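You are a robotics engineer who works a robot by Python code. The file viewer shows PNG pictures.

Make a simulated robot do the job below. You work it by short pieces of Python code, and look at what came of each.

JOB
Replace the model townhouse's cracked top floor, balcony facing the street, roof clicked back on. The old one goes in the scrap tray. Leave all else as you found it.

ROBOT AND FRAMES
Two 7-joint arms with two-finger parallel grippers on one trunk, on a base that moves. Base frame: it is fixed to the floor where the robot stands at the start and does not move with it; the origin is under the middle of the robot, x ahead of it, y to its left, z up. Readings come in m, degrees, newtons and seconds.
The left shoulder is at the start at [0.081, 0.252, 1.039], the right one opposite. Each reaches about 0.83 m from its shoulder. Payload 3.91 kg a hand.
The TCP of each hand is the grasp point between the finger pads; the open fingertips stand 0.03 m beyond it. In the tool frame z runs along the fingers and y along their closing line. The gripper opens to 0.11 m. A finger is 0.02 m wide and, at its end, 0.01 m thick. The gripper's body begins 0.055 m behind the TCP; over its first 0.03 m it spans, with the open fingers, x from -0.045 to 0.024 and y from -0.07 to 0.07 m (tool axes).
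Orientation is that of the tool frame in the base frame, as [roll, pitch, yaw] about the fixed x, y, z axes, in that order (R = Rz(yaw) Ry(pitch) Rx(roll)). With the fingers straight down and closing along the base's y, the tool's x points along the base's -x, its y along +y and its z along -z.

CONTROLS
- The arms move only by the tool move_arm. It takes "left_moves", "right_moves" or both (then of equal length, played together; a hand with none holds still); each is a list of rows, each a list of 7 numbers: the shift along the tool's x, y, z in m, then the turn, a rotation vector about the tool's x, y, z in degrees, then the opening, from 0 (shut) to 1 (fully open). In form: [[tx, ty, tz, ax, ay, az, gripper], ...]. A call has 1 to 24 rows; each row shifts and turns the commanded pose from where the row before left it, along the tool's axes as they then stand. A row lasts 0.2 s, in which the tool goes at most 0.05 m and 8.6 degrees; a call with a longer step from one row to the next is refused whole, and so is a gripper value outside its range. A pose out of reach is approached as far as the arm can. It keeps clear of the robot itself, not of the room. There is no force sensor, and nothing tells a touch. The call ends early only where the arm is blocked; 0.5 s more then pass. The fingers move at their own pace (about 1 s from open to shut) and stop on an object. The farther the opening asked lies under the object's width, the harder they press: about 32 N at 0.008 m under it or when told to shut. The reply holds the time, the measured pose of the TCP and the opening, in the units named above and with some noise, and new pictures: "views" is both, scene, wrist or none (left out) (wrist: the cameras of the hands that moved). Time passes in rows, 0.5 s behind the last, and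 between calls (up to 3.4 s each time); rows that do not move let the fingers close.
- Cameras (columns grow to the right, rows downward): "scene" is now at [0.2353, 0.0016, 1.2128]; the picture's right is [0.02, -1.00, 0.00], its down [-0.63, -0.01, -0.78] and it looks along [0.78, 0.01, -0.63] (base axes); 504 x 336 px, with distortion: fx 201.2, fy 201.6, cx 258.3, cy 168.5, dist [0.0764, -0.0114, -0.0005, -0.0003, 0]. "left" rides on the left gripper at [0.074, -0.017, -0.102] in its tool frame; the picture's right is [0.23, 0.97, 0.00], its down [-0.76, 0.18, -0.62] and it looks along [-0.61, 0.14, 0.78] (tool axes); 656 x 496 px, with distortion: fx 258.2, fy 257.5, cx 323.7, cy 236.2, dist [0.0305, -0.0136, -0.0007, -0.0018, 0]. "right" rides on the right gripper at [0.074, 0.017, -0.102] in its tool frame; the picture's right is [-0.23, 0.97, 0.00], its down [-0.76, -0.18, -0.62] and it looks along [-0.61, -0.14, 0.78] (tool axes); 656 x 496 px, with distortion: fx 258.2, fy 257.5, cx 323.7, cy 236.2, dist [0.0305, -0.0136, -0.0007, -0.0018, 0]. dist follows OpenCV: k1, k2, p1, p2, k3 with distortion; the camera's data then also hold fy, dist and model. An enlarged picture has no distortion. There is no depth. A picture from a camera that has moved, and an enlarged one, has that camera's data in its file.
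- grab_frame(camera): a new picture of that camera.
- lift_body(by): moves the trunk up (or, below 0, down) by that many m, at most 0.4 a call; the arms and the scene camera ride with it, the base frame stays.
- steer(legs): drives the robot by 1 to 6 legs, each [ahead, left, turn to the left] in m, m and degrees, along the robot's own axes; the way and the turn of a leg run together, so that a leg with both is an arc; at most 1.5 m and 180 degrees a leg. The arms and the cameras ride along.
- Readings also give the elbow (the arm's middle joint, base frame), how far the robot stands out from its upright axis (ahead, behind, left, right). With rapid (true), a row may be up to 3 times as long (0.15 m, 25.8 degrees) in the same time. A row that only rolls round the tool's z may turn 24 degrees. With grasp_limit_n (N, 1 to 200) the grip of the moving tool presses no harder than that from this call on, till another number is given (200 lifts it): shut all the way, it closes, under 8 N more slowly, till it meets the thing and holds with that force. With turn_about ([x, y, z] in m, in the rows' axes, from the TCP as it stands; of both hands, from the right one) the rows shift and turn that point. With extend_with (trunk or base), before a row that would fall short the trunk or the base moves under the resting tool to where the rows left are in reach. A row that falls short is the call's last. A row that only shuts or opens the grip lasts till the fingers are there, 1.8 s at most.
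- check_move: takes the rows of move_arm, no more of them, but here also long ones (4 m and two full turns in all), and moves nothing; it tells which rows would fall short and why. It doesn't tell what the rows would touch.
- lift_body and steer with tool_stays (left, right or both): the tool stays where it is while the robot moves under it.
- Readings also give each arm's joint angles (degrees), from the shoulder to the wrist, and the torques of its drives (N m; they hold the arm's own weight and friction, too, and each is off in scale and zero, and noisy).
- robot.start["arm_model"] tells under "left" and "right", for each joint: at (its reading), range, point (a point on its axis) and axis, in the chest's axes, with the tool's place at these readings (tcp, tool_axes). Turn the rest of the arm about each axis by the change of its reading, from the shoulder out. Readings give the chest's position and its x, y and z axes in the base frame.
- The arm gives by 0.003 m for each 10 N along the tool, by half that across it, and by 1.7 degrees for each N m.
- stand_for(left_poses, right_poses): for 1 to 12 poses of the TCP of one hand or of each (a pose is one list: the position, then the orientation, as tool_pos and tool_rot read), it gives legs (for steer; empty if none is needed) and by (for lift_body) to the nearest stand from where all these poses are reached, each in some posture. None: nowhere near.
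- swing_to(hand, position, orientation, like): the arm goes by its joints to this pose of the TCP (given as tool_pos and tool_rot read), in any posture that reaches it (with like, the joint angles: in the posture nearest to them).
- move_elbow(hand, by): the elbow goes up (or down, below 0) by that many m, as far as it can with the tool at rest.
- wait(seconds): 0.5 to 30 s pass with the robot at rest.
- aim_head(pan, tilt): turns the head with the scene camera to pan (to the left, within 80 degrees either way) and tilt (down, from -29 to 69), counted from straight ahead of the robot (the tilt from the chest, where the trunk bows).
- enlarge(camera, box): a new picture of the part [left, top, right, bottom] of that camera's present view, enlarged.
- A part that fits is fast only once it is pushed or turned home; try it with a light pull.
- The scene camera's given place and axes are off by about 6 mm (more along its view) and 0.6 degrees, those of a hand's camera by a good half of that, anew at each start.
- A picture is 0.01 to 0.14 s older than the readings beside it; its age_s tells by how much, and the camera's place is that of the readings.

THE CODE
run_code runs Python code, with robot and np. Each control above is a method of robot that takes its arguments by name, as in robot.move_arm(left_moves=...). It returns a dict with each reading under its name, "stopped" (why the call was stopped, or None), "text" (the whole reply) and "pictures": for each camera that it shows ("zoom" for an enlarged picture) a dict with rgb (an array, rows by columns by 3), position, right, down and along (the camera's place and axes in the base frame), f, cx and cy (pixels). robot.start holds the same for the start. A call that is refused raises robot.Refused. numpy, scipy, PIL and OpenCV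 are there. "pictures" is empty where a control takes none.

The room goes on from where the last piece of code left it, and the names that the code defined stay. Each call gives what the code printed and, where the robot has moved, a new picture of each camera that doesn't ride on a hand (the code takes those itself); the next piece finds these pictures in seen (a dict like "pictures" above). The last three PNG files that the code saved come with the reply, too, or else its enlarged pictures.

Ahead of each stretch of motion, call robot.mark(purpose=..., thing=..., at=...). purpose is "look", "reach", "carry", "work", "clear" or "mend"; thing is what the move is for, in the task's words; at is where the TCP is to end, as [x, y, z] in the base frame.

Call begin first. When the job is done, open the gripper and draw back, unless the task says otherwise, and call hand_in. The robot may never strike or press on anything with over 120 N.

Request:
begin()

```text
The code runs in /workdir/runs/start0.
time: 0.0
left_tool_pos: [0.5915, 0.1457, 0.9995]
left_tool_rot: [180.0, 0.0, 180.0]
left_opening: 0.1096
left_joint angles: [129.4, 23.3, -71.9, 75.7, -89.8, 111.0, -126.7]
left_joint torques: [19.66, -0.86, 8.37, 0.82, 0.13, 0.11, 0.26]
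left_elbow: [0.3962, 0.357, 1.0814]
right_tool_pos: [0.4594, -0.3637, 0.9891]
right_tool_rot: [180.0, 0.0, -180.0]
right_opening: 0.1099
right_joint angles: [6.0, 123.1, 35.2, 109.8, 118.3, -83.3, 35.8]
right_joint torques: [12.82, 9.22, 8.08, -3.28, 0.12, -0.05, -0.09]
right_elbow: [0.195, -0.5219, 1.2]
trunk travel left (down, up): [-0.3, 0.214]
robot x, y, heading: [0.0006, 0.0016, 0.1]
stands out: [0.642, 0.316, 0.435, 0.602]
chest position: [0.064, 0.0007, 1.0502]
chest axes: [[0.8328, 0.0, -0.5536], [0.0, 1.0, 0.0], [0.5536, 0.0, 0.8328]]
head pan, tilt: [1.0, 39.1]
at 0 s; pictures: scene
```

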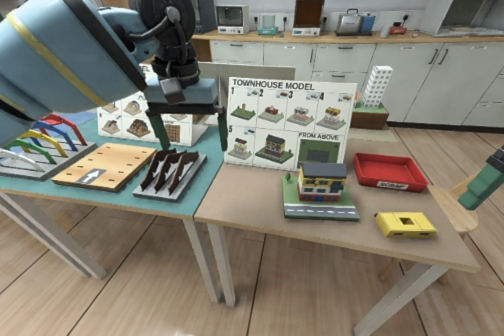

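```python
print(robot.start.keys())
for k,v in robot.start.items():
    if k not in ('pictures','text'): print(k, v)
p=robot.start['pictures']['scene']
print({k:v for k,v in p.items() if k!='rgb'})
r=robot.enlarge(camera='scene',box=[270,140,370,230])
r=robot.enlarge(camera='scene',box=[220,70,360,175])
r=robot.enlarge(camera='scene',box=[345,145,455,245])
```

```text
dict_keys(['stopped', 'text', 'time', 'left_tool_pos', 'left_tool_rot', 'left_opening', 'left_joint angles', 'left_joint torques', 'left_elbow', 'right_tool_pos', 'right_tool_rot', 'right_opening', 'right_joint angles', 'right_joint torques', 'right_elbow', 'trunk travel left (down, up)', 'robot x, y, heading', 'stands out', 'chest position', 'chest axes', 'head pan, tilt', 'pictures', 'arm_model'])
stopped None
time 0.0
left_tool_pos [0.5915, 0.1457, 0.9995]
left_tool_rot [180.0, 0.0, 180.0]
left_opening 0.1096
left_joint angles [129.4, 23.3, -71.9, 75.7, -89.8, 111.0, -126.7]
left_joint torques [19.66, -0.86, 8.37, 0.82, 0.13, 0.11, 0.26]
left_elbow [0.3962, 0.357, 1.0814]
right_tool_pos [0.4594, -0.3637, 0.9891]
right_tool_rot [180.0, 0.0, -180.0]
right_opening 0.1099
right_joint angles [6.0, 123.1, 35.2, 109.8, 118.3, -83.3, 35.8]
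right_joint torques [12.82, 9.22, 8.08, -3.28, 0.12, -0.05, -0.09]
right_elbow [0.195, -0.5219, 1.2]
trunk travel left (down, up) [-0.3, 0.214]
robot x, y, heading [0.0006, 0.0016, 0.1]
stands out [0.642, 0.316, 0.435, 0.602]
chest position [0.064, 0.0007, 1.0502]
chest axes [[0.8328, 0.0, -0.5536], [0.0, 1.0, 0.0], [0.5536, 0.0, 0.8328]]
head pan, tilt [1.0, 39.1]
arm_model {'left': {'at': [129.37, 23.33, -71.95, 75.7, -89.76, 110.98, -126.71], 'range': [[-66.0, 170.0], [-23.0, 147.0], [-147.0, 147.0], [2.0, 144.0], [-164.0, 164.0], [-115.0, 115.0], [-172.0, 172.0]], 'point': [[0.02, 0.182, 0.0], [0.02, 0.252, 0.0], [0.0909, 0.2915, 0.0581], [0.2591, 0.3576, 0.2082], [0.3053, 0.302, 0.2813], [0.361, 0.1457, 0.4082], [0.3915, 0.1457, 0.3623]], 'axis': [[0.0, -1.0, 0.0], [-0.6343, 0.0, 0.7731], [-0.7099, -0.396, -0.5824], [0.6979, -0.2845, -0.6572], [-0.2669, 0.7482, -0.6074], [0.6675, 0.5981, 0.4435], [-0.5535, 0.0001, 0.8329]], 'slides': [False, False, False, False, False, False, False], 'tcp': [0.4662, 0.1457, 0.2499], 'tool_axes': [[-0.8329, -0.0004, -0.5535], [-0.0003, 1.0, -0.0003], [0.5535, -0.0001, -0.8329]]}, 'right': {'at': [6.01, 123.08, 35.23, 109.79, 118.34, -83.27, 35.76], 'range': [[-66.0, 170.0], [-23.0, 147.0], [-147.0, 147.0], [2.0, 144.0], [-164.0, 164.0], [-115.0, 115.0], [-172.0, 172.0]], 'point': [[0.02, -0.182, 0.0], [0.02, -0.252, 0.0], [0.0143, -0.3357, 0.0542], [0.0238, -0.5214, 0.1976], [0.1023, -0.4849, 0.253], [0.2561, -0.3637, 0.3259], [0.2866, -0.3637, 0.2801]], 'axis': [[0.0, -1.0, 0.0], [-0.9945, 0.0, -0.1047], [-0.0571, -0.8379, 0.5428], [-0.6453, 0.4458, 0.6203], [0.7361, 0.5799, 0.349], [0.486, -0.8118, 0.3238], [0.554, -0.0004, -0.8325]], 'slides': [False, False, False, False, False, False, False], 'tcp': [0.3614, -0.3638, 0.1677], 'tool_axes':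 [[-0.8325, 0.0005, -0.554], [0.0006, 1.0, 0.0], [0.554, -0.0004, -0.8325]]}}
{'position': array([0.2353, 0.0016, 1.2128]), 'right': array([ 0.0176, -0.9998,  0.    ]), 'down': array([-0.6305, -0.0111, -0.7761]), 'along': array([ 0.776 ,  0.0136, -0.6306]), 'f': 201.2, 'cx': 258.3, 'cy': 168.5, 'fy': 201.6, 'dist': array([ 0.0764, -0.0114, -0.0005, -0.0003,  0.    ]), 'model': 'radial', 'age_s': 0.047}
at 0 s; pictures: 002_zoom.png, 003_zoom.png, 004_zoom.png
```

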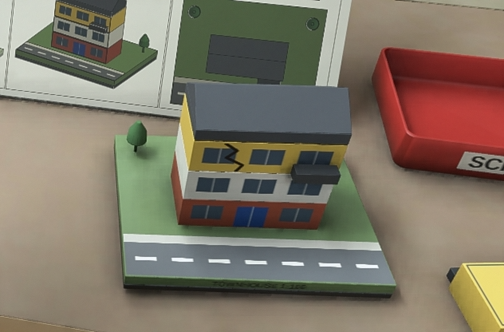

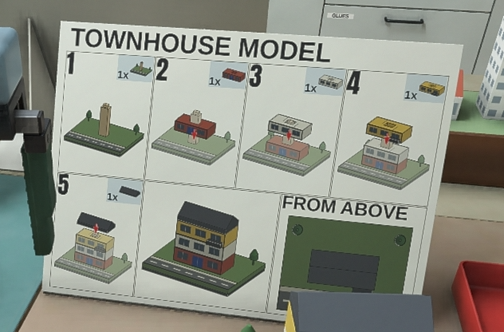

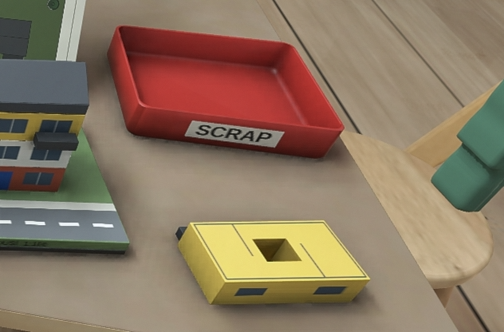

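```python
from PIL import Image
def save(p,name,scale=1):
    im=Image.fromarray(p['rgb'])
    if scale!=1: im=im.resize((int(im.width*scale),int(im.height*scale)),Image.LANCZOS)
    im.save(name)
r=robot.enlarge(camera='scene',box=[222,85,294,133])
r=robot.enlarge(camera='scene',box=[285,88,357,136])
r=robot.enlarge(camera='scene',box=[222,122,298,172])
```

```text
at 0 s; pictures: 005_zoom.png, 006_zoom.png, 007_zoom.png
```

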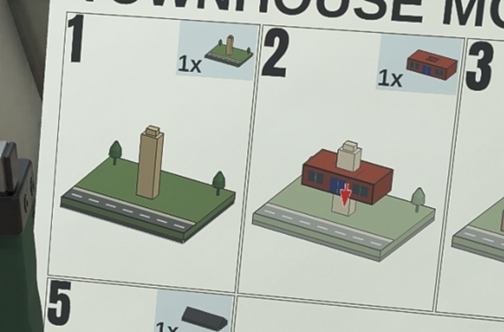

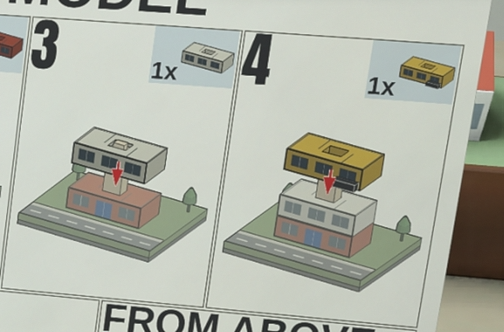

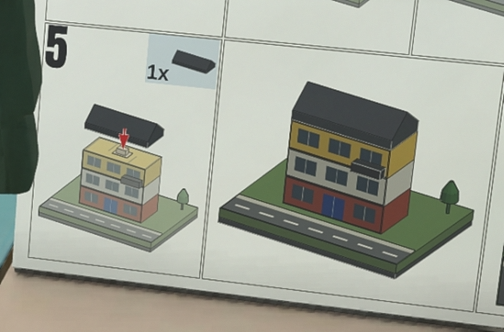

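```python
r=robot.grab_frame(camera='right'); R0=r['pictures']['right']; save(R0,'r0.png',1.5)
print({k:v for k,v in R0.items() if k!='rgb'})
r=robot.grab_frame(camera='left'); L0=r['pictures']['left']; save(L0,'l0.png',1.5)
print({k:v for k,v in L0.items() if k!='rgb'})
r=robot.grab_frame(camera='scene'); S0=r['pictures']['scene']; save(S0,'s0.png',2.5)
```

```text
{'position': array([ 0.3845, -0.3459,  1.0912]), 'right': array([ 0.2276,  0.9737, -0.0012]), 'down': array([ 0.7613, -0.1772,  0.6237]), 'along': array([ 0.6072, -0.1429, -0.7817]), 'f': 258.2, 'cx': 323.7, 'cy': 236.2, 'fy': 257.5, 'dist': array([ 0.0305, -0.0136, -0.0007, -0.0018,  0.    ]), 'model': 'radial', 'age_s': 0.053}
{'position': array([0.5177, 0.1277, 1.101 ]), 'right': array([-2.285e-01,  9.735e-01,  6.000e-04]), 'down': array([0.761 , 0.1783, 0.6238]), 'along': array([ 0.6072,  0.143 , -0.7815]), 'f': 258.2, 'cx': 323.7, 'cy': 236.2, 'fy': 257.5, 'dist': array([ 0.0305, -0.0136, -0.0007, -0.0018,  0.    ]), 'model': 'radial', 'age_s': 0.026}
at 0 s; pictures: r0.png, l0.png, s0.png
```

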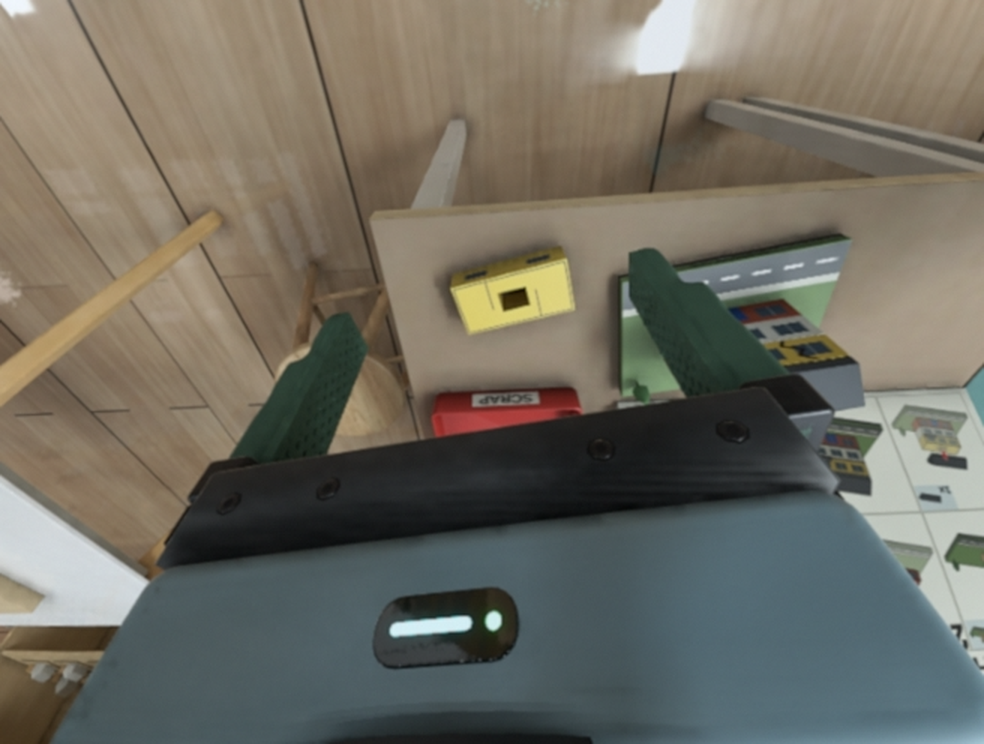

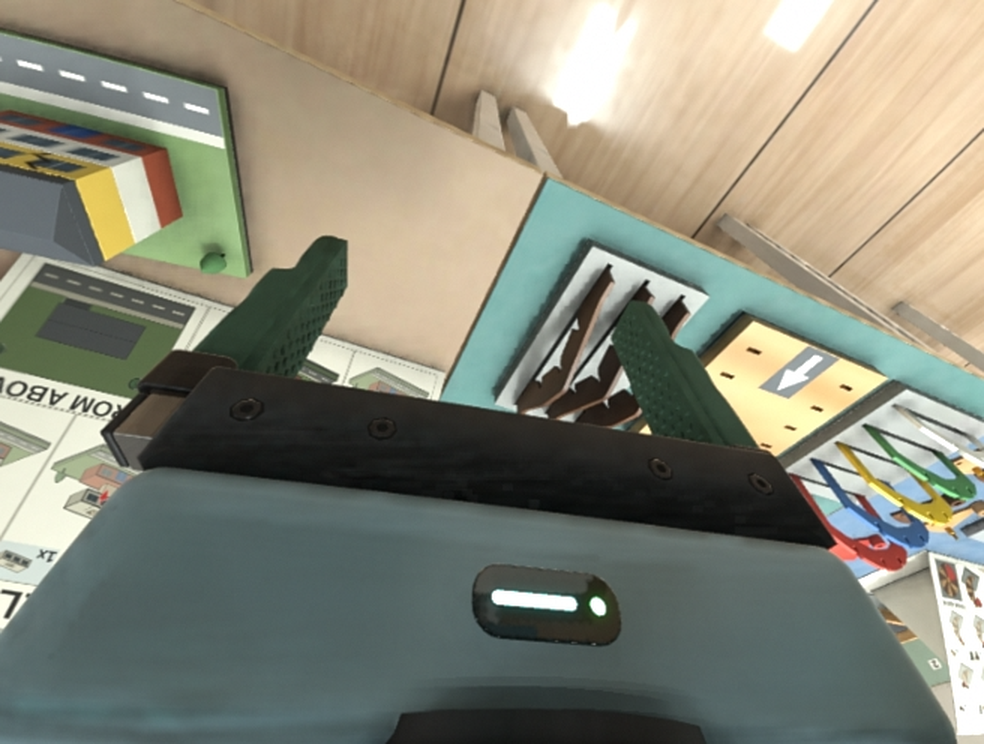

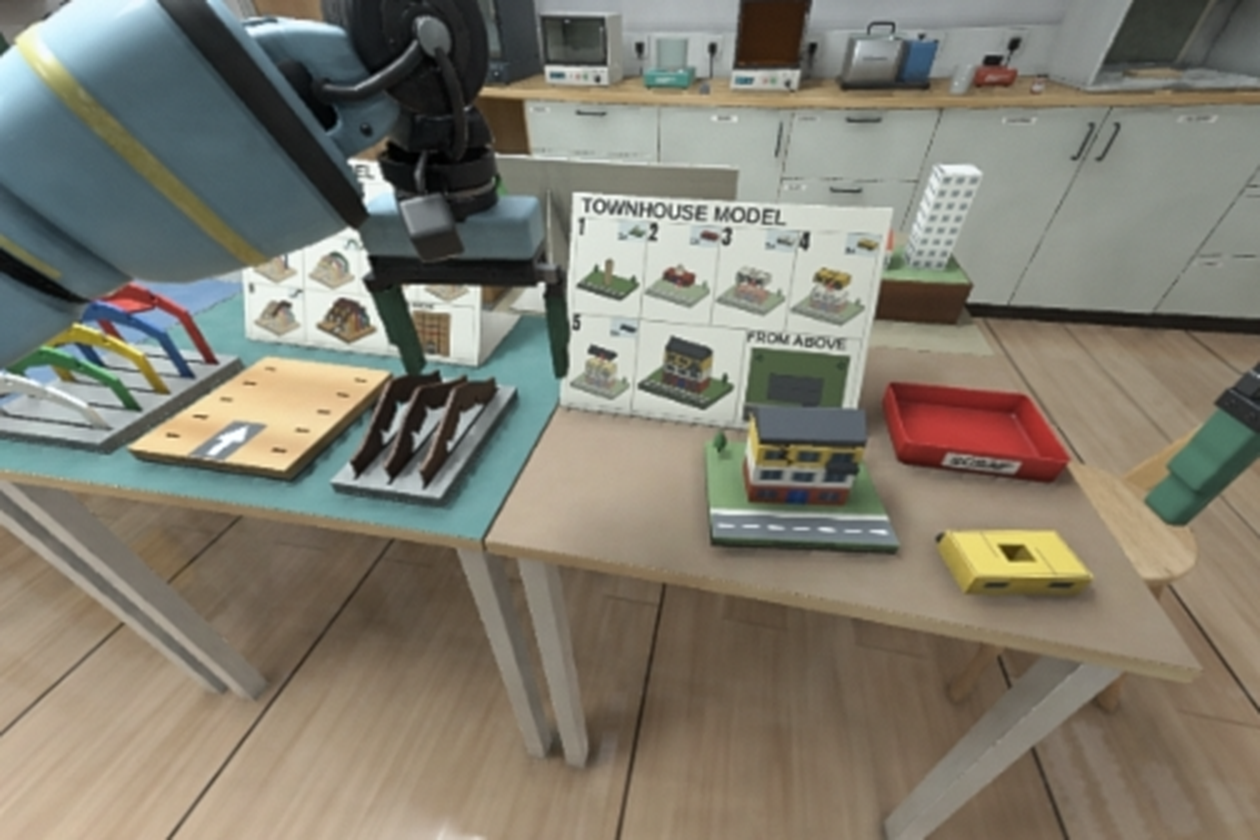

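```python
import cv2
from scipy.spatial.transform import Rotation as Rot
def zoom(cam,box,name=None,scale=2):
    r=robot.enlarge(camera=cam,box=box); p=r['pictures']['zoom']
    if name: save(p,name,scale)
    return p
def ray(p,u,v):
    K=np.array([[p['f'],0,p['cx']],[0,p.get('fy',p['f']),p['cy']],[0,0,1]])
    d=p.get('dist',None)
    if d is None: d=np.zeros(5)
    x=cv2.undistortPointsIter(np.array([[[u,v]]],float),K,np.array(d,float),None,None,(3,100,1e-10))[0,0]
    w=x[0]*np.array(p['right'])+x[1]*np.array(p['down'])+np.array(p['along'])
    return np.array(p['position']),w/np.linalg.norm(w)
def proj(p,X):
    X=np.atleast_2d(X)-np.array(p['position'])
    c=np.stack([X@p['right'],X@p['down'],X@p['along']],1)
    K=np.array([[p['f'],0,p['cx']],[0,p.get('fy',p['f']),p['cy']],[0,0,1]])
    d=p.get('dist',None)
    if d is None: d=np.zeros(5)
    return cv2.projectPoints(c.reshape(-1,1,3),np.zeros(3),np.zeros(3),K,np.array(d,float))[0].reshape(-1,2)
def onz(p,u,v,z):
    o,w=ray(p,u,v); return o+w*(z-o[2])/w[2]
def tri(*obs):
    A=np.zeros((3,3));b=np.zeros(3);rs=[]
    for p,u,v in obs:
        o,w=ray(p,u,v);M=np.eye(3)-np.outer(w,w);A+=M;b+=M@o;rs.append((o,M))
    X=np.linalg.solve(A,b)
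    return X,[round(float(np.linalg.norm(M@(X-o)))*1000,1) for o,M in rs]
np.set_printoptions(precision=4,suppress=True,linewidth=150)
ZS1=zoom('scene',[270,145,372,229],'a.png')
ZS2=zoom('scene',[364,195,448,251],'b.png')
ZR1=zoom('right',[290,150,400,233],'c.png')
for z in (ZS1,ZS2,ZR1): print({k:v for k,v in z.items() if k!='rgb'},z['rgb'].shape)
```

```text
{'position': array([0.2353, 0.0016, 1.2128]), 'right': array([ 0.0176, -0.9998,  0.    ]), 'down': array([-0.6305, -0.0111, -0.7761]), 'along': array([ 0.776 ,  0.0136, -0.6306]), 'f': 800.4, 'cx': 7.6, 'cy': 93.0, 'age_s': 0.047} (332, 504, 3)
{'position': array([0.2353, 0.0016, 1.2128]), 'right': array([ 0.0176, -0.9998,  0.    ]), 'down': array([-0.6305, -0.0111, -0.7761]), 'along': array([ 0.776 ,  0.0136, -0.6306]), 'f': 1216.4, 'cx': -602.7, 'cy': -152.4, 'age_s': 0.047} (332, 504, 3)
{'position': array([ 0.3845, -0.3459,  1.0912]), 'right': array([ 0.2276,  0.9737, -0.0012]), 'down': array([ 0.7613, -0.1772,  0.6237]), 'along': array([ 0.6072, -0.1429, -0.7817]), 'f': 1541.8, 'cx': 200.9, 'cy': 517.3, 'age_s': 0.053} (502, 656, 3)
at 0 s; pictures: a.png, b.png, c.png
```

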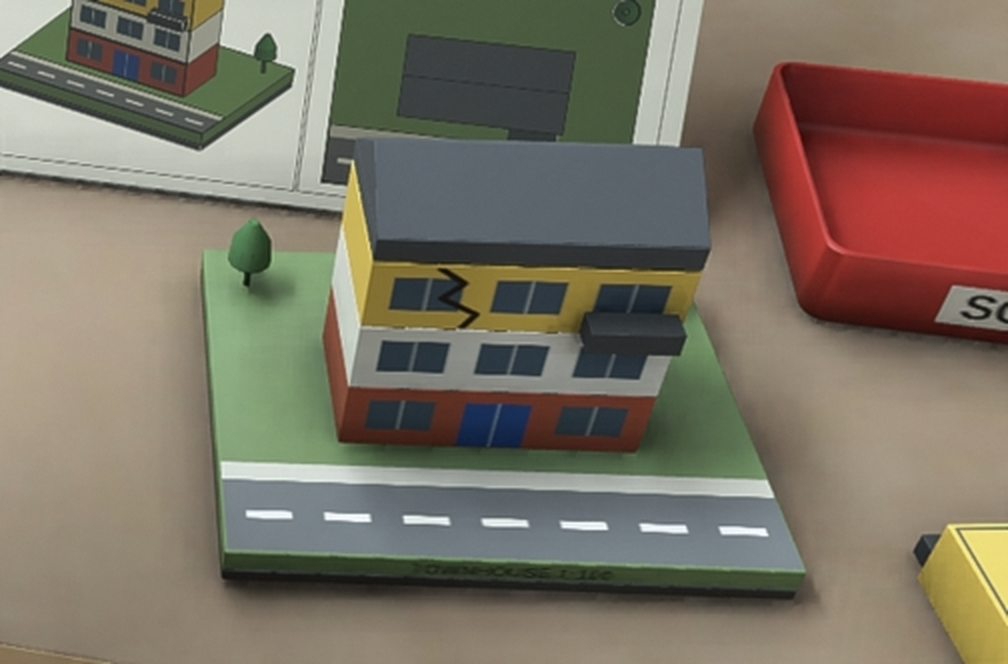

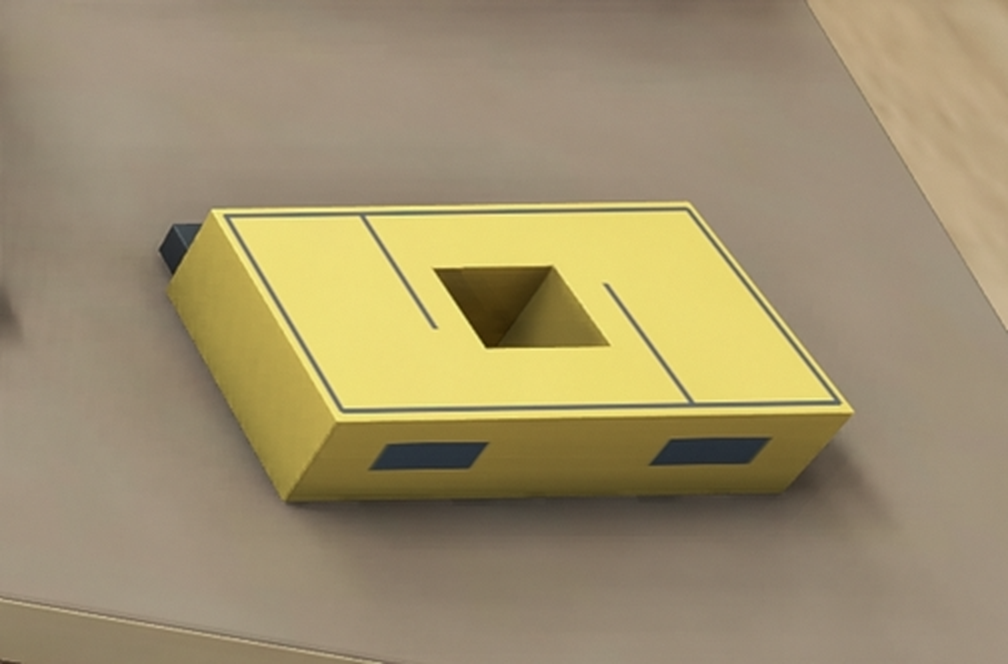

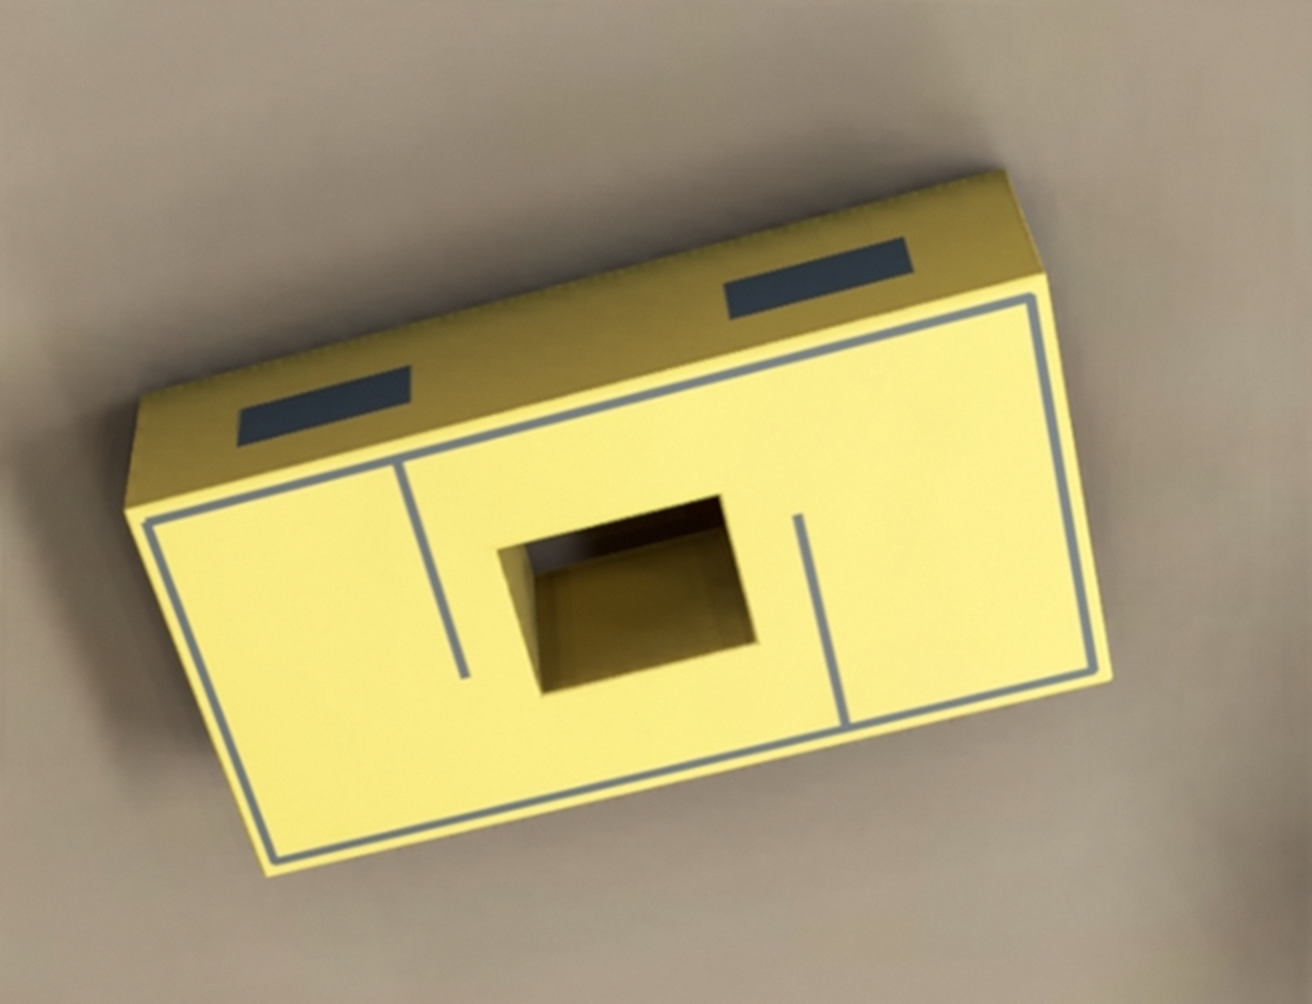

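```python
ZR2=zoom('right',[400,145,600,296],'a.png',1.5)
ZL1=zoom('left',[0,10,240,191],'b.png',1.5)
ZS3=zoom('scene',[345,140,435,200],'c.png')
for z in (ZR2,ZL1,ZS3): print({k:v for k,v in z.items() if k!='rgb'},z['rgb'].shape)
```

```text
{'position': array([ 0.3845, -0.3459,  1.0912]), 'right': array([ 0.2276,  0.9737, -0.0012]), 'down': array([ 0.7613, -0.1772,  0.6237]), 'along': array([ 0.6072, -0.1429, -0.7817]), 'f': 858.8, 'cx': -253.0, 'cy': 302.5, 'age_s': 0.053} (502, 656, 3)
{'position': array([0.5177, 0.1277, 1.101 ]), 'right': array([-0.2285,  0.9735,  0.0006]), 'down': array([0.761 , 0.1783, 0.6238]), 'along': array([ 0.6072,  0.143 , -0.7815]), 'f': 706.6, 'cx': 879.7, 'cy': 619.9, 'age_s': 0.026} (502, 656, 3)
{'position': array([0.2353, 0.0016, 1.2128]), 'right': array([ 0.0176, -0.9998,  0.    ]), 'down': array([-0.6305, -0.0111, -0.7761]), 'along': array([ 0.776 ,  0.0136, -0.6306]), 'f': 1131.7, 'cx': -463.0, 'cy': 157.2, 'age_s': 0.047} (332, 504, 3)
at 0 s; pictures: a.png, b.png, c.png
```

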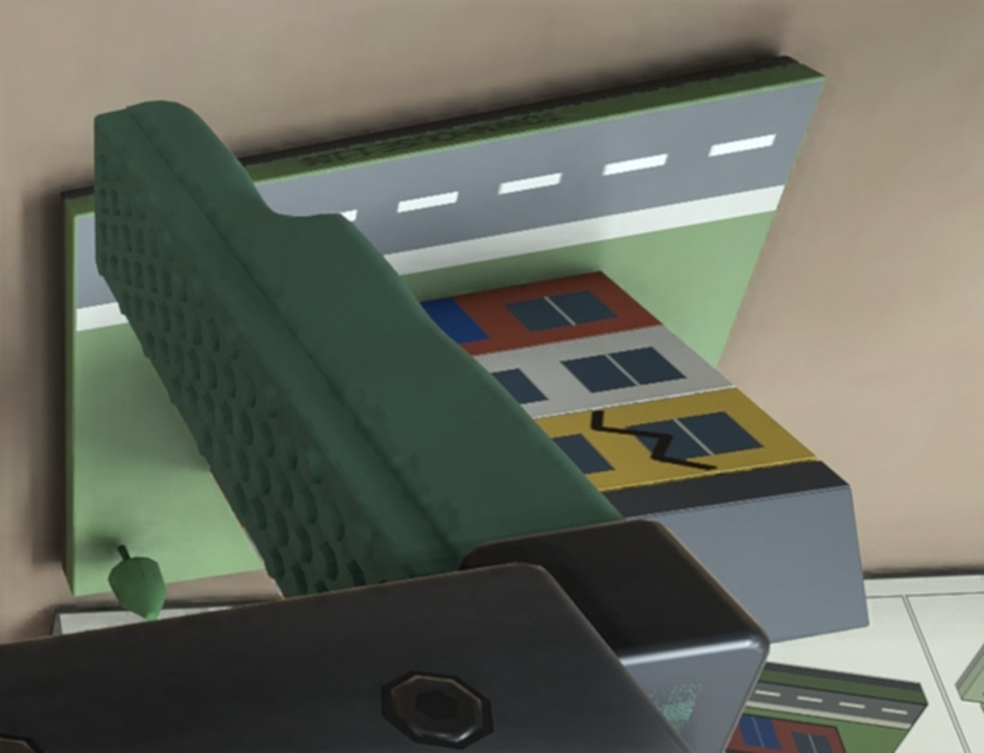

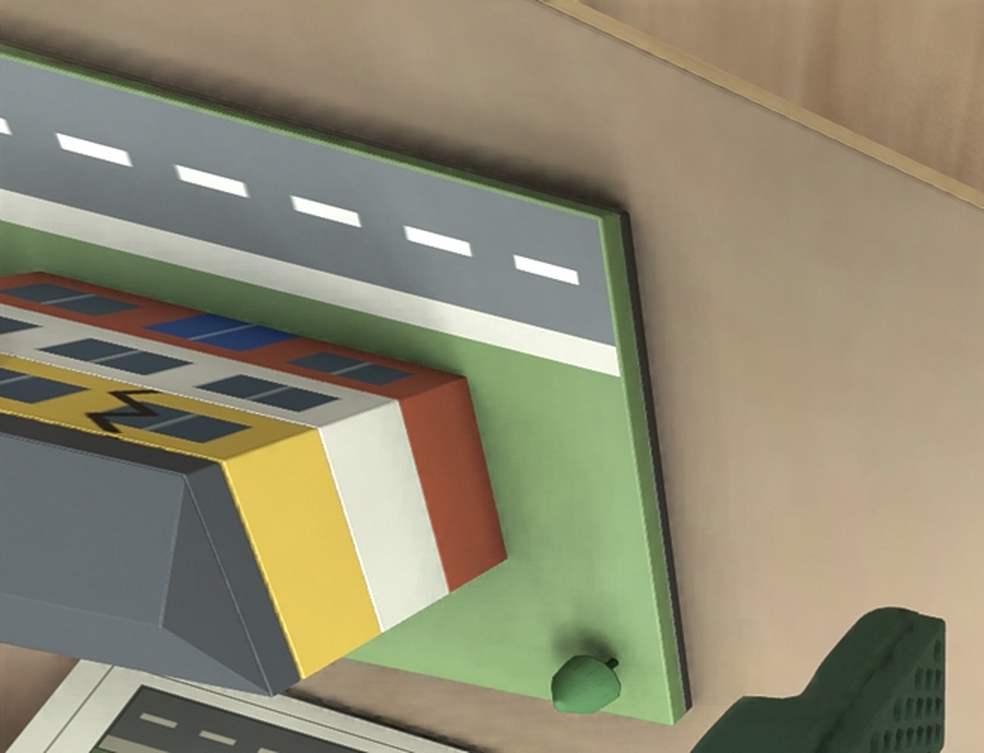

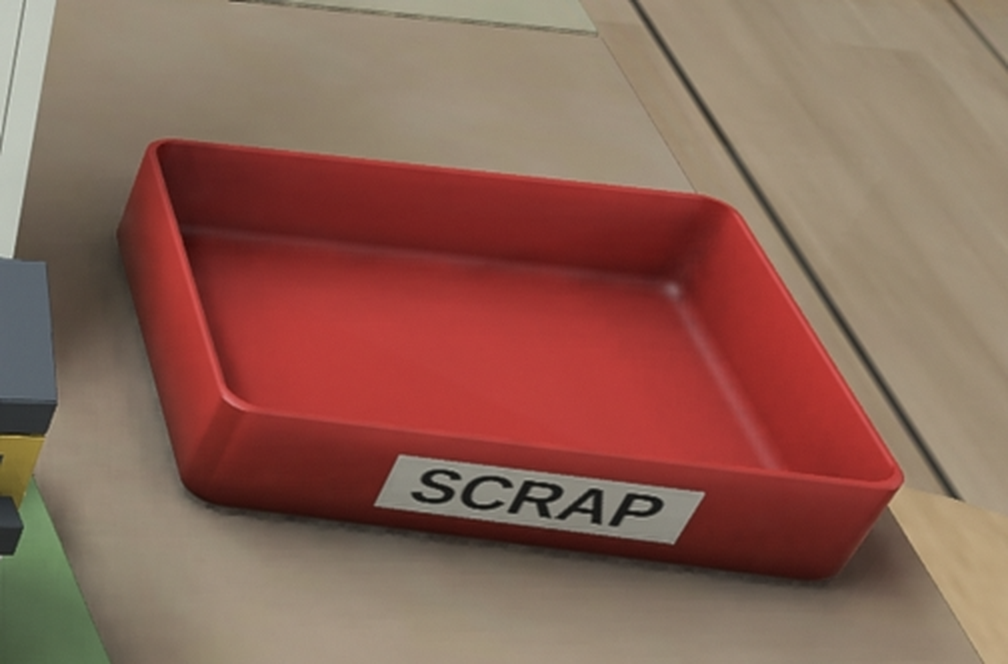

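```python
def T(name,*o):
    X,e=tri(*[(p,u/s,v/s) for p,s,u,v in o]); print(name,X,e); return X
pts={'base':((338,440),(601,271),(466,377)),'rw':((349,387),(661,325),(399,401)),'wy':((360,326),(735,387),(319,428)),'yr':((373,260),(817,460),(223,461)),'eave':((375,240),(849,486),(185,475)),'ridge':((372,139),(869,626),(162,625)),'plateFLtop':((223,549),(824,77),(602,216)),'plateFLbot':((222,578),(785,56),(628,213))}
for k,(s,r,l) in pts.items():
    T(k,(ZS1,2,*s),(ZR2,1.5,*r),(ZL1,1.5,*l)); T('   RL',(ZR2,1.5,*r),(ZL1,1.5,*l))
T('plateRL',(ZS1,2,203,251),(ZL1,1.5,673,724))
T('plateFR',(ZS1,2,805,574),(ZR2,1.5,74,214))
T('baseFR',(ZS1,2,637,452),(ZL1,1.5,40,271))
for k,s,r in [('BL',(213,209),(1112,679)),('BR',(690,202),(267,877)),('FR',(853,412),(125,510)),('FL',(335,421),(1045,273)),('FLb',(286,501),(1004,170)),('FRb',(783,492),(141,397)),('hBL',(433,268),(758,643)),('hBR',(553,266),(542,694)),('hFR',(610,345),(497,549)),('hFL',(486,348),(720,494))]:
    T(k,(ZS2,2,*s),(ZR1,2,*r))
```

```text
base [ 0.6431 -0.1074  0.756 ] [6.2, 1.2, 5.6]
   RL [ 0.6434 -0.104   0.753 ] [1.8, 1.8]
rw [ 0.6433 -0.1078  0.7847] [6.0, 1.4, 5.4]
   RL [ 0.6438 -0.1043  0.7821] [1.8, 1.8]
wy [ 0.6432 -0.1077  0.8152] [6.3, 1.4, 5.7]
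   RL [ 0.6435 -0.104   0.8125] [1.9, 1.9]
yr [ 0.6434 -0.108   0.8454] [6.6, 1.4, 6.0]
   RL [ 0.6437 -0.1041  0.8427] [2.1, 2.1]
eave [ 0.6434 -0.1077  0.8554] [5.9, 1.5, 5.3]
   RL [ 0.6437 -0.1041  0.8531] [1.8, 1.8]
ridge [ 0.6712 -0.1081  0.8756] [6.5, 1.5, 5.8]
   RL [ 0.6713 -0.1045  0.873 ] [2.0, 2.0]
plateFLtop [ 0.5923 -0.0611  0.7546] [5.4, 0.5, 5.4]
   RL [ 0.5922 -0.0581  0.7518] [2.1, 2.1]
plateFLbot [ 0.5923 -0.0616  0.7396] [5.3, 0.9, 5.0]
   RL [ 0.5924 -0.0583  0.7371] [1.7, 1.7]
plateRL [ 0.7572 -0.0676  0.7476] [5.6, 5.6]
plateFR [ 0.5812 -0.2618  0.7659] [0.8, 0.8]
baseFR [ 0.6457 -0.2249  0.7467] [5.3, 5.3]
BL [ 0.5911 -0.3091  0.7812] [0.8, 0.8]
BR [ 0.5916 -0.412   0.7865] [1.6, 1.6]
FR [ 0.5398 -0.4154  0.7844] [2.4, 2.4]
FL [ 0.5383 -0.3117  0.7794] [1.5, 1.5]
FLb [ 0.538  -0.312   0.7514] [2.0, 2.0]
FRb [ 0.5402 -0.4159  0.7555] [2.8, 2.8]
hBL [ 0.5751 -0.349   0.7828] [1.4, 1.4]
hBR [ 0.5756 -0.3747  0.7836] [1.5, 1.5]
hFR [ 0.5557 -0.3759  0.7831] [1.7, 1.7]
hFL [ 0.5551 -0.3501  0.7821] [1.6, 1.6]
at 0 s; pictures: none, as the robot has not moved
```

```python
from scipy.optimize import least_squares
def Rz(a): 
    a=np.radians(a); return np.array([[np.cos(a),-np.sin(a),0],[np.sin(a),np.cos(a),0],[0,0,1]])
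def corr(p,d):
    # d: 3 shift (m) + 3 rotation (rad), both in the camera's own axes
    M=np.stack([p['right'],p['down'],p['along']],1)
    M2=M@Rot.from_rotvec(d[3:]).as_matrix()
    q=dict(p); q['position']=np.array(p['position'])+M@d[:3]; q['right'],q['down'],q['along']=M2.T
    return q
names=['hx','hy','hyaw','zt','tp','L','W','H','he','hr','nx','ny','nyaw','pl','pf','pb','hl','hw']
x0=dict(hx=.671,hy=-.16,hyaw=-2,zt=.738,tp=.015,L=.11,W=.056,H=.03,he=.01,hr=.03,nx=.57,ny=-.37,nyaw=0,pl=.1,pf=.08,pb=.08,hl=.027,hw=.021)
def HP(g,a,b,z): return np.array([g['hx'],g['hy'],g['zt']+g['tp']])+Rz(g['hyaw'])@np.array([a,b,z])
def NP(g,a,b,z): return np.array([g['nx'],g['ny'],g['zt']])+Rz(g['nyaw'])@np.array([a,b,z])
model={'base':lambda g:HP(g,-g['W']/2,g['L']/2,0),'rw':lambda g:HP(g,-g['W']/2,g['L']/2,g['H']),'wy':lambda g:HP(g,-g['W']/2,g['L']/2,2*g['H']),'yr':lambda g:HP(g,-g['W']/2,g['L']/2,3*g['H']),
'eave':lambda g:HP(g,-g['W']/2,g['L']/2,3*g['H']+g['he']),'ridge':lambda g:HP(g,0,g['L']/2,3*g['H']+g['hr']),'plateFLtop':lambda g:HP(g,-g['pf'],g['pl'],0),'plateFLbot':lambda g:HP(g,-g['pf'],g['pl'],-g['tp']),
'plateRL':lambda g:HP(g,g['pb'],g['pl'],0),'plateFR':lambda g:HP(g,-g['pf'],-g['pl'],0),'plateRR':lambda g:HP(g,g['pb'],-g['pl'],0),'baseFR':lambda g:HP(g,-g['W']/2,-g['L']/2,0),
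'yrFR':lambda g:HP(g,-g['W']/2,-g['L']/2,3*g['H']),'eaveFR':lambda g:HP(g,-g['W']/2,-g['L']/2,3*g['H']+g['he']),'ridgeR':lambda g:HP(g,0,-g['L']/2,3*g['H']+g['hr']),
'baseRL':lambda g:HP(g,g['W']/2,g['L']/2,0),'rwRL':lambda g:HP(g,g['W']/2,g['L']/2,g['H']),'wyRL':lambda g:HP(g,g['W']/2,g['L']/2,2*g['H']),'yrRL':lambda g:HP(g,g['W']/2,g['L']/2,3*g['H']),
'BL':lambda g:NP(g,g['W']/2,g['L']/2,g['H']),'BR':lambda g:NP(g,g['W']/2,-g['L']/2,g['H']),'FR':lambda g:NP(g,-g['W']/2,-g['L']/2,g['H']),'FL':lambda g:NP(g,-g['W']/2,g['L']/2,g['H']),
'FLb':lambda g:NP(g,-g['W']/2,g['L']/2,0),'FRb':lambda g:NP(g,-g['W']/2,-g['L']/2,0),
'hBL':lambda g:NP(g,g['hw']/2,g['hl']/2,g['H']),'hBR':lambda g:NP(g,g['hw']/2,-g['hl']/2,g['H']),'hFR':lambda g:NP(g,-g['hw']/2,-g['hl']/2,g['H']),'hFL':lambda g:NP(g,-g['hw']/2,g['hl']/2,g['H'])}
obs=[]
for k,(s,r,l) in pts.items():
    obs+=[(k,'s',ZS1,2,*s),(k,'r',ZR2,1.5,*r),(k,'l',ZL1,1.5,*l)]
obs+=[('plateRL','s',ZS1,2,203,251),('plateRL','l',ZL1,1.5,673,724),('plateFR','s',ZS1,2,805,574),('plateFR','r',ZR2,1.5,74,214),('plateRR','r',ZR2,1.5,74,595),('baseFR','s',ZS1,2,637,452),('baseFR','l',ZL1,1.5,40,271),
('yrFR','s',ZS1,2,701,270),('eaveFR','s',ZS1,2,710,249),('ridgeR','s',ZS1,2,701,149),('baseRL','l',ZL1,1.5,507,558),('rwRL','l',ZL1,1.5,449,593),('wyRL','l',ZL1,1.5,381,632),('yrRL','l',ZL1,1.5,303,678)]
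for k,s,r in [('BL',(213,209),(1112,679)),('BR',(690,202),(267,877)),('FR',(853,412),(125,510)),('FL',(335,421),(1045,273)),('FLb',(286,501),(1004,170)),('FRb',(783,492),(141,397)),('hBL',(433,268),(758,643)),('hBR',(553,266),(542,694)),('hFR',(610,345),(497,549)),('hFL',(486,348),(720,494))]:
    obs+=[(k,'s',ZS2,2,*s),(k,'r',ZR1,2,*r)]
def unpack(x):
    g=dict(zip(names,x)); n=len(names); return g,{'s':x[n:n+6],'r':x[n+6:n+12],'l':x[n+12:n+18]}
def res(x):
    g,c=unpack(x); out=[]
    for k,cam,p,s,u,v in obs:
        out+=list((proj(corr(p,c[cam]),model[k](g))[0]-(np.array([u,v])+.5)/s+.5)/0.8)
    out+=list(c['s']/np.array([.004,.004,.007,.007,.007,.007]))
    for k in 'rl': out+=list(c[k]/np.array([.002,.002,.004,.004,.004,.004]))
    return np.array(out)
sol=least_squares(res,np.r_[[x0[n] for n in names],np.zeros(18)],x_scale='jac')
G,C=unpack(sol.x); sd=np.sqrt(np.diag(np.linalg.inv(sol.jac.T@sol.jac)))
for n,s in zip(names,sd): print(n,round(G[n],4),round(s,4))
print(C, np.sqrt(np.mean(sol.fun**2)))
Sc=corr(S0,C['s']); zt=G['zt']
for n,(u,v) in {'boardBL':(558,405),'boardBR':(858,432),'tableFL':(485,541),'tableFR':(1200,672),'tableR':(1070,465)}.items(): print(n,onz(Sc,u/2.5,v/2.5,zt))
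Z=corr(ZS3,C['s'])
for n,(u,v) in {'trayFLb':(190,497),'trayFRb':(835,578),'trayBLb':(118,235)}.items(): print(n,onz(Z,u/2,v/2,zt))
for h in (.03,.035,.04):
  print(h,[onz(Z,u/2,v/2,zt+h) for u,v in [(228,405),(908,483),(728,197),(150,138)]])
Rc=corr(R0,C['r'])
print('pole foot',onz(Rc,215/1.5,218/1.5,0), ray(Rc,0,385/1.5))
print('stool legs',onz(Rc,312/1.5,265/1.5,0),'table leg',onz(Rc,457/1.5,122/1.5,0),onz(Rc,712/1.5,108/1.5,0))
print('board top rays',[onz(Sc,u/2.5,v/2.5,z) for u,v in [(573,193),(892,209)] for z in (0.95,1.0,1.05)])
```

```text
hx 0.67 0.0027
hy -0.1598 0.0016
hyaw -1.0231 0.1575
zt 0.735 0.0035
tp 0.0162 0.0003
L 0.11 0.0007
W 0.0557 0.0004
H 0.0302 0.0002
he 0.0106 0.0003
hr 0.0306 0.0003
nx 0.5742 0.0024
ny -0.3639 0.0022
nyaw 2.8381 0.1646
pl 0.1001 0.0006
pf 0.0803 0.0005
pb 0.079 0.0007
hl 0.0273 0.0002
hw 0.0212 0.0002
{'s': array([-0.0034,  0.0065,  0.0042, -0.0015, -0.0087, -0.0089]), 'r': array([-0.    , -0.0006, -0.0019,  0.0048, -0.0035, -0.0011]), 'l': array([-0.0013,  0.0019, -0.0014, -0.0001,  0.0035,  0.0026])} 0.7992330151665675
boardBL [0.8461 0.1574 0.735 ]
boardBR [ 0.7962 -0.2816  0.735 ]
tableFL [0.5905 0.1974 0.735 ]
tableFR [ 0.4785 -0.4751  0.735 ]
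tableR [ 0.739  -0.5268  0.735 ]
trayFLb [ 0.735  -0.3151  0.735 ]
trayFRb [ 0.7069 -0.4891  0.735 ]
trayBLb [ 0.8655 -0.3361  0.735 ]
0.03 [array([ 0.7428, -0.3195,  0.765 ]), array([ 0.7152, -0.4996,  0.765 ]), array([ 0.8526, -0.5221,  0.765 ]), array([ 0.8809, -0.3431,  0.765 ])]
0.035 [array([ 0.737 , -0.3159,  0.77  ]), array([ 0.7097, -0.4939,  0.77  ]), array([ 0.8455, -0.5161,  0.77  ]), array([ 0.8735, -0.3392,  0.77  ])]
0.04 [array([ 0.7312, -0.3122,  0.775 ]), array([ 0.7043, -0.4881,  0.775 ]), array([ 0.8385, -0.5101,  0.775 ]), array([ 0.8662, -0.3352,  0.775 ])]
pole foot [ 0.5808 -1.1701  0.    ] (array([ 0.3829, -0.3455,  1.0924]), array([ 0.2412, -0.8542, -0.4605]))
stool legs [ 0.7681 -0.9799  0.    ] table leg [ 0.5073 -0.4504  0.    ] [0.6192 0.1448 0.    ]
board top rays [array([1.1701, 0.1591, 0.95  ]), array([0.9867, 0.1289, 1.    ]), array([0.8033, 0.0987, 1.05  ]), array([ 1.0859, -0.3572,  0.95  ]), array([ 0.919 , -0.2862,  1.    ]), array([ 0.7521, -0.2152,  1.05  ])]
at 0 s; pictures: none, as the robot has not moved
```

```python
LP=[[0.670,-0.160,0.873,180,0,-91],[0.670,-0.160,0.93,180,0,-91],[0.66,0.06,0.95,180,0,-91]]
RP=[[0.670,-0.160,0.847,180,0,-91],[0.670,-0.160,0.92,180,0,-91],[0.79,-0.415,0.775,180,0,-99],[0.79,-0.415,0.87,180,0,-99],[0.574,-0.364,0.77,180,0,93],[0.574,-0.364,0.85,180,0,93]]
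for a in (dict(left_poses=LP,right_poses=RP),dict(left_poses=LP),dict(right_poses=RP)):
    try:
        r=robot.stand_for(**a); print(r['text'])
    except Exception as e: print(e)
```

```text
legs: [[0.225, -0.075, 0.0]]
by: 0.0
legs: [[0.15, -0.15, 0.0]]
by: 0.0
legs: [[0.225, 0.0, 0.0]]
by: 0.0
at 0 s; pictures: scene
```

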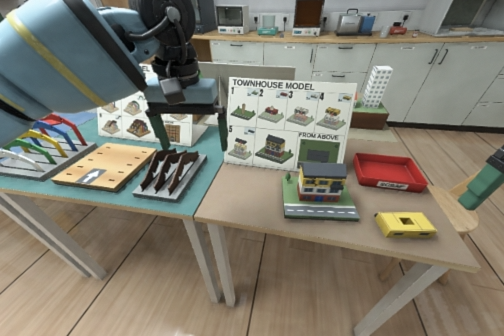

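```python
from scipy.spatial.transform import Slerp
def RR(rpy): return Rot.from_euler('xyz',rpy,degrees=True)
def DOWN(yaw): return RR([180,0,yaw])
def rows_from(p0,R0_,poses):
    rows=[];p=np.array(p0,float);R=R0_
    for q,Q,g in poses:
        rows.append([*map(float,R.inv().apply(np.array(q)-p)),*map(float,(R.inv()*Q).as_rotvec(degrees=True)),float(g)])
        p=np.array(q,float);R=Q
    return rows
st=robot.start
def test(shift,th=0):
    def rel(x,y,z,yaw): 
        v=Rz(-th)@(np.array([x,y,z])-np.array([*shift,0])); return (v,DOWN(yaw-th),1)
    Ls=[rel(0.67,-0.16,0.95,-91),rel(0.67,-0.16,0.873,-91),rel(0.67,-0.16,0.93,-91),rel(0.66,0.08,0.95,-91)]
    Rs=[rel(0.67,-0.16,0.93,-91),rel(0.67,-0.16,0.847,-91),rel(0.67,-0.16,0.92,-91),rel(0.785,-0.41,0.87,-99),rel(0.785,-0.41,0.772,-99),rel(0.785,-0.41,0.87,-99),rel(0.68,-0.39,0.87,180),rel(0.574,-0.364,0.85,93),rel(0.574,-0.364,0.77,93),rel(0.574,-0.364,0.85,93),rel(0.62,-0.27,0.92,180),rel(0.67,-0.16,0.92,-91)]
    print('STAND',shift,th)
    print(robot.check_move(left_moves=rows_from(st['left_tool_pos'],RR(st['left_tool_rot']),Ls))['text'])
    print(robot.check_move(right_moves=rows_from(st['right_tool_pos'],RR(st['right_tool_rot']),Rs))['text'])
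for s,th in [((0.16,-0.15),0),((0.13,-0.15),0),((0.15,-0.12),-8)]:
    try: test(s,th)
    except Exception as e: print('ERR',e)
```

```text
STAND (0.16, -0.15) 0
every row is in reach
right hand would fall short: row 1, 2, 3, 4, 12 (row 1: joint 2 at its end (1 is at the shoulder); short by 0.122 m and 30.0 degrees; another posture of the arm reaches the last pose; with extend_with the robot looks for a place from which the rows are in reach)
STAND (0.13, -0.15) 0
every row is in reach
right hand would fall short: row 1, 2, 3, 4, 5, 6, 11, 12 (row 1: joint 2 at its end (1 is at the shoulder); short by 0.133 m and 32.0 degrees; another posture of the arm reaches the last pose; with extend_with the robot looks for a place from which the rows are in reach)
STAND (0.15, -0.12) -8
every row is in reach
right hand would fall short: row 1, 2, 3, 4, 5, 6, 7, 11, 12 (row 1: joint 2 at its end (1 is at the shoulder); short by 0.168 m and 40.0 degrees; another posture of the arm reaches the last pose; with extend_with the robot looks for a place from which the rows are in reach)
at 0 s; pictures: scene
```

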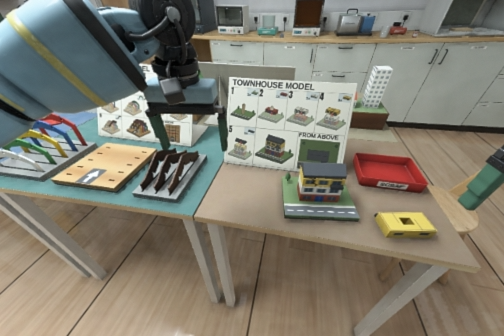

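```python
AM=st['arm_model']
def fk_chest(side,q):
    m=AM[side]; R=np.eye(3); t=np.zeros(3); P=[]
    for i in range(7):
        a=np.array(m['axis'][i]);a=a/np.linalg.norm(a); p=np.array(m['point'][i])
        P.append(R@p+t)
        Ri=Rot.from_rotvec(a*np.radians(q[i]-m['at'][i])).as_matrix()
        t=R@(p-Ri@p)+t; R=R@Ri
    return R@np.array(m['tcp'])+t, R@np.array(m['tool_axes']).T, P
CH=np.array(st['chest position']); CA=np.array(st['chest axes']).T
def fk(side,q,shift=(0,0,0),th=0):
    p,R,P=fk_chest(side,q); B=Rz(th); s=np.array(shift)
    return B@(CH+CA@p)+s, B@CA@R, [B@(CH+CA@x)+s for x in P]
for s in ('left','right'):
    p,R,P=fk(s,st[s+'_joint angles']); print(p,Rot.from_matrix(R).as_euler('xyz',degrees=True),P[3],P[5])
def ik(side,pos,Rt,q0,shift=(0,0,0),th=0,w=0.002):
    rg=np.array(AM[side]['range']); mid=rg.mean(1); half=(rg[:,1]-rg[:,0])/2
    def f(q):
        p,R,P=fk(side,q,shift,th)
        return np.r_[(p-pos)*10,(Rot.from_matrix(R)*Rt.inv()).as_rotvec()*3,w*10*((q-mid)/half)**5]
    s=least_squares(f,np.clip(q0,rg[:,0]+.1,rg[:,1]-.1),bounds=(rg[:,0],rg[:,1]),x_scale=30,max_nfev=80)
    marg=np.min(np.minimum(s.x-rg[:,0],rg[:,1]-s.x))
    return s.x,np.linalg.norm(s.fun[:6]),marg
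rng=np.random.default_rng(0)
sh=(0.16,-0.15,0)
for nm,pos,yaw in [('house',(0.67,-0.16,0.85),-91),('house+',(0.67,-0.16,0.85),89),('tray',(0.785,-0.41,0.772),-99),('new',(0.574,-0.364,0.77),93)]:
    out=[]
    rg=np.array(AM['right']['range'])
    for i in range(14):
        q,e,m=ik('right',np.array(pos),DOWN(yaw),rng.uniform(rg[:,0],rg[:,1]),sh)
        if e<0.01 and not any(np.abs(q-o).max()<10 for o in out):
            out.append(q); print(nm,q.round(0),round(e,4),round(m,1),fk('right',q,sh)[2][3])
```

```text
[0.5906 0.1462 1.0008] [-179.9904    0.0598 -179.9867] [0.3951 0.3581 1.0803] [0.5904 0.1462 1.1908]
[ 0.4577 -0.3633  0.9896] [-179.902    -0.012   179.9395] [ 0.1933 -0.5206  1.2016] [ 0.4577 -0.3629  1.1796]
house [ 142.   10. -114.   91.  -71.   71.  165.] 0.0003 7.4 [ 0.5598 -0.433   1.1328]
house [130.  13. -98.  91.  96. -83. -13.] 0.0 31.7 [ 0.5695 -0.4501  1.0728]
house+ [ 137.   12. -107.   91.  104.  -76.  166.] 0.0003 5.9 [ 0.5648 -0.4418  1.1093]
house+ [131.  13. -99.  91. -83.  83. -13.] 0.0 32.3 [ 0.5692 -0.4496  1.0757]
tray [-53. 146.  70.  73. -82.  73. 136.] 0.0005 1.2 [ 0.5318 -0.5651  1.0466]
tray [ 87. -20.  33.  73. 139. 112.  74.] 0.0004 3.0 [ 0.5108 -0.303   0.8689]
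tray [119.  36. -95.  73.  89. -81. -43.] 0.0 34.1 [ 0.5267 -0.5718  1.0116]
tray [ 142.  -23.  141.   73. -124.  -57. -113.] 0.0005 0.1 [ 0.546  -0.2892  1.1156]
tray [119.  36. -97.  73. -91.  80. 137.] 0.0001 34.7 [ 0.5271 -0.5715  1.0143]
new [-42. 132.  58. 126.  85. -67. 164.] 0.0003 8.5 [ 0.4793 -0.6311  1.0825]
new [106.  53. -85. 126.  76. -89. 160.] 0.0002 12.2 [ 0.4555 -0.6487  0.9736]
new [ 118.   53.  -99.  126. -101.   81.  -19.] 0.0001 18.0 [ 0.4646 -0.6478  1.0122]
new [-41. 133.  56. 126. -95.  66. -16.] 0.0001 14.2 [ 0.4805 -0.6286  1.0886]
at 0 s; pictures: none, as the robot has not moved
```

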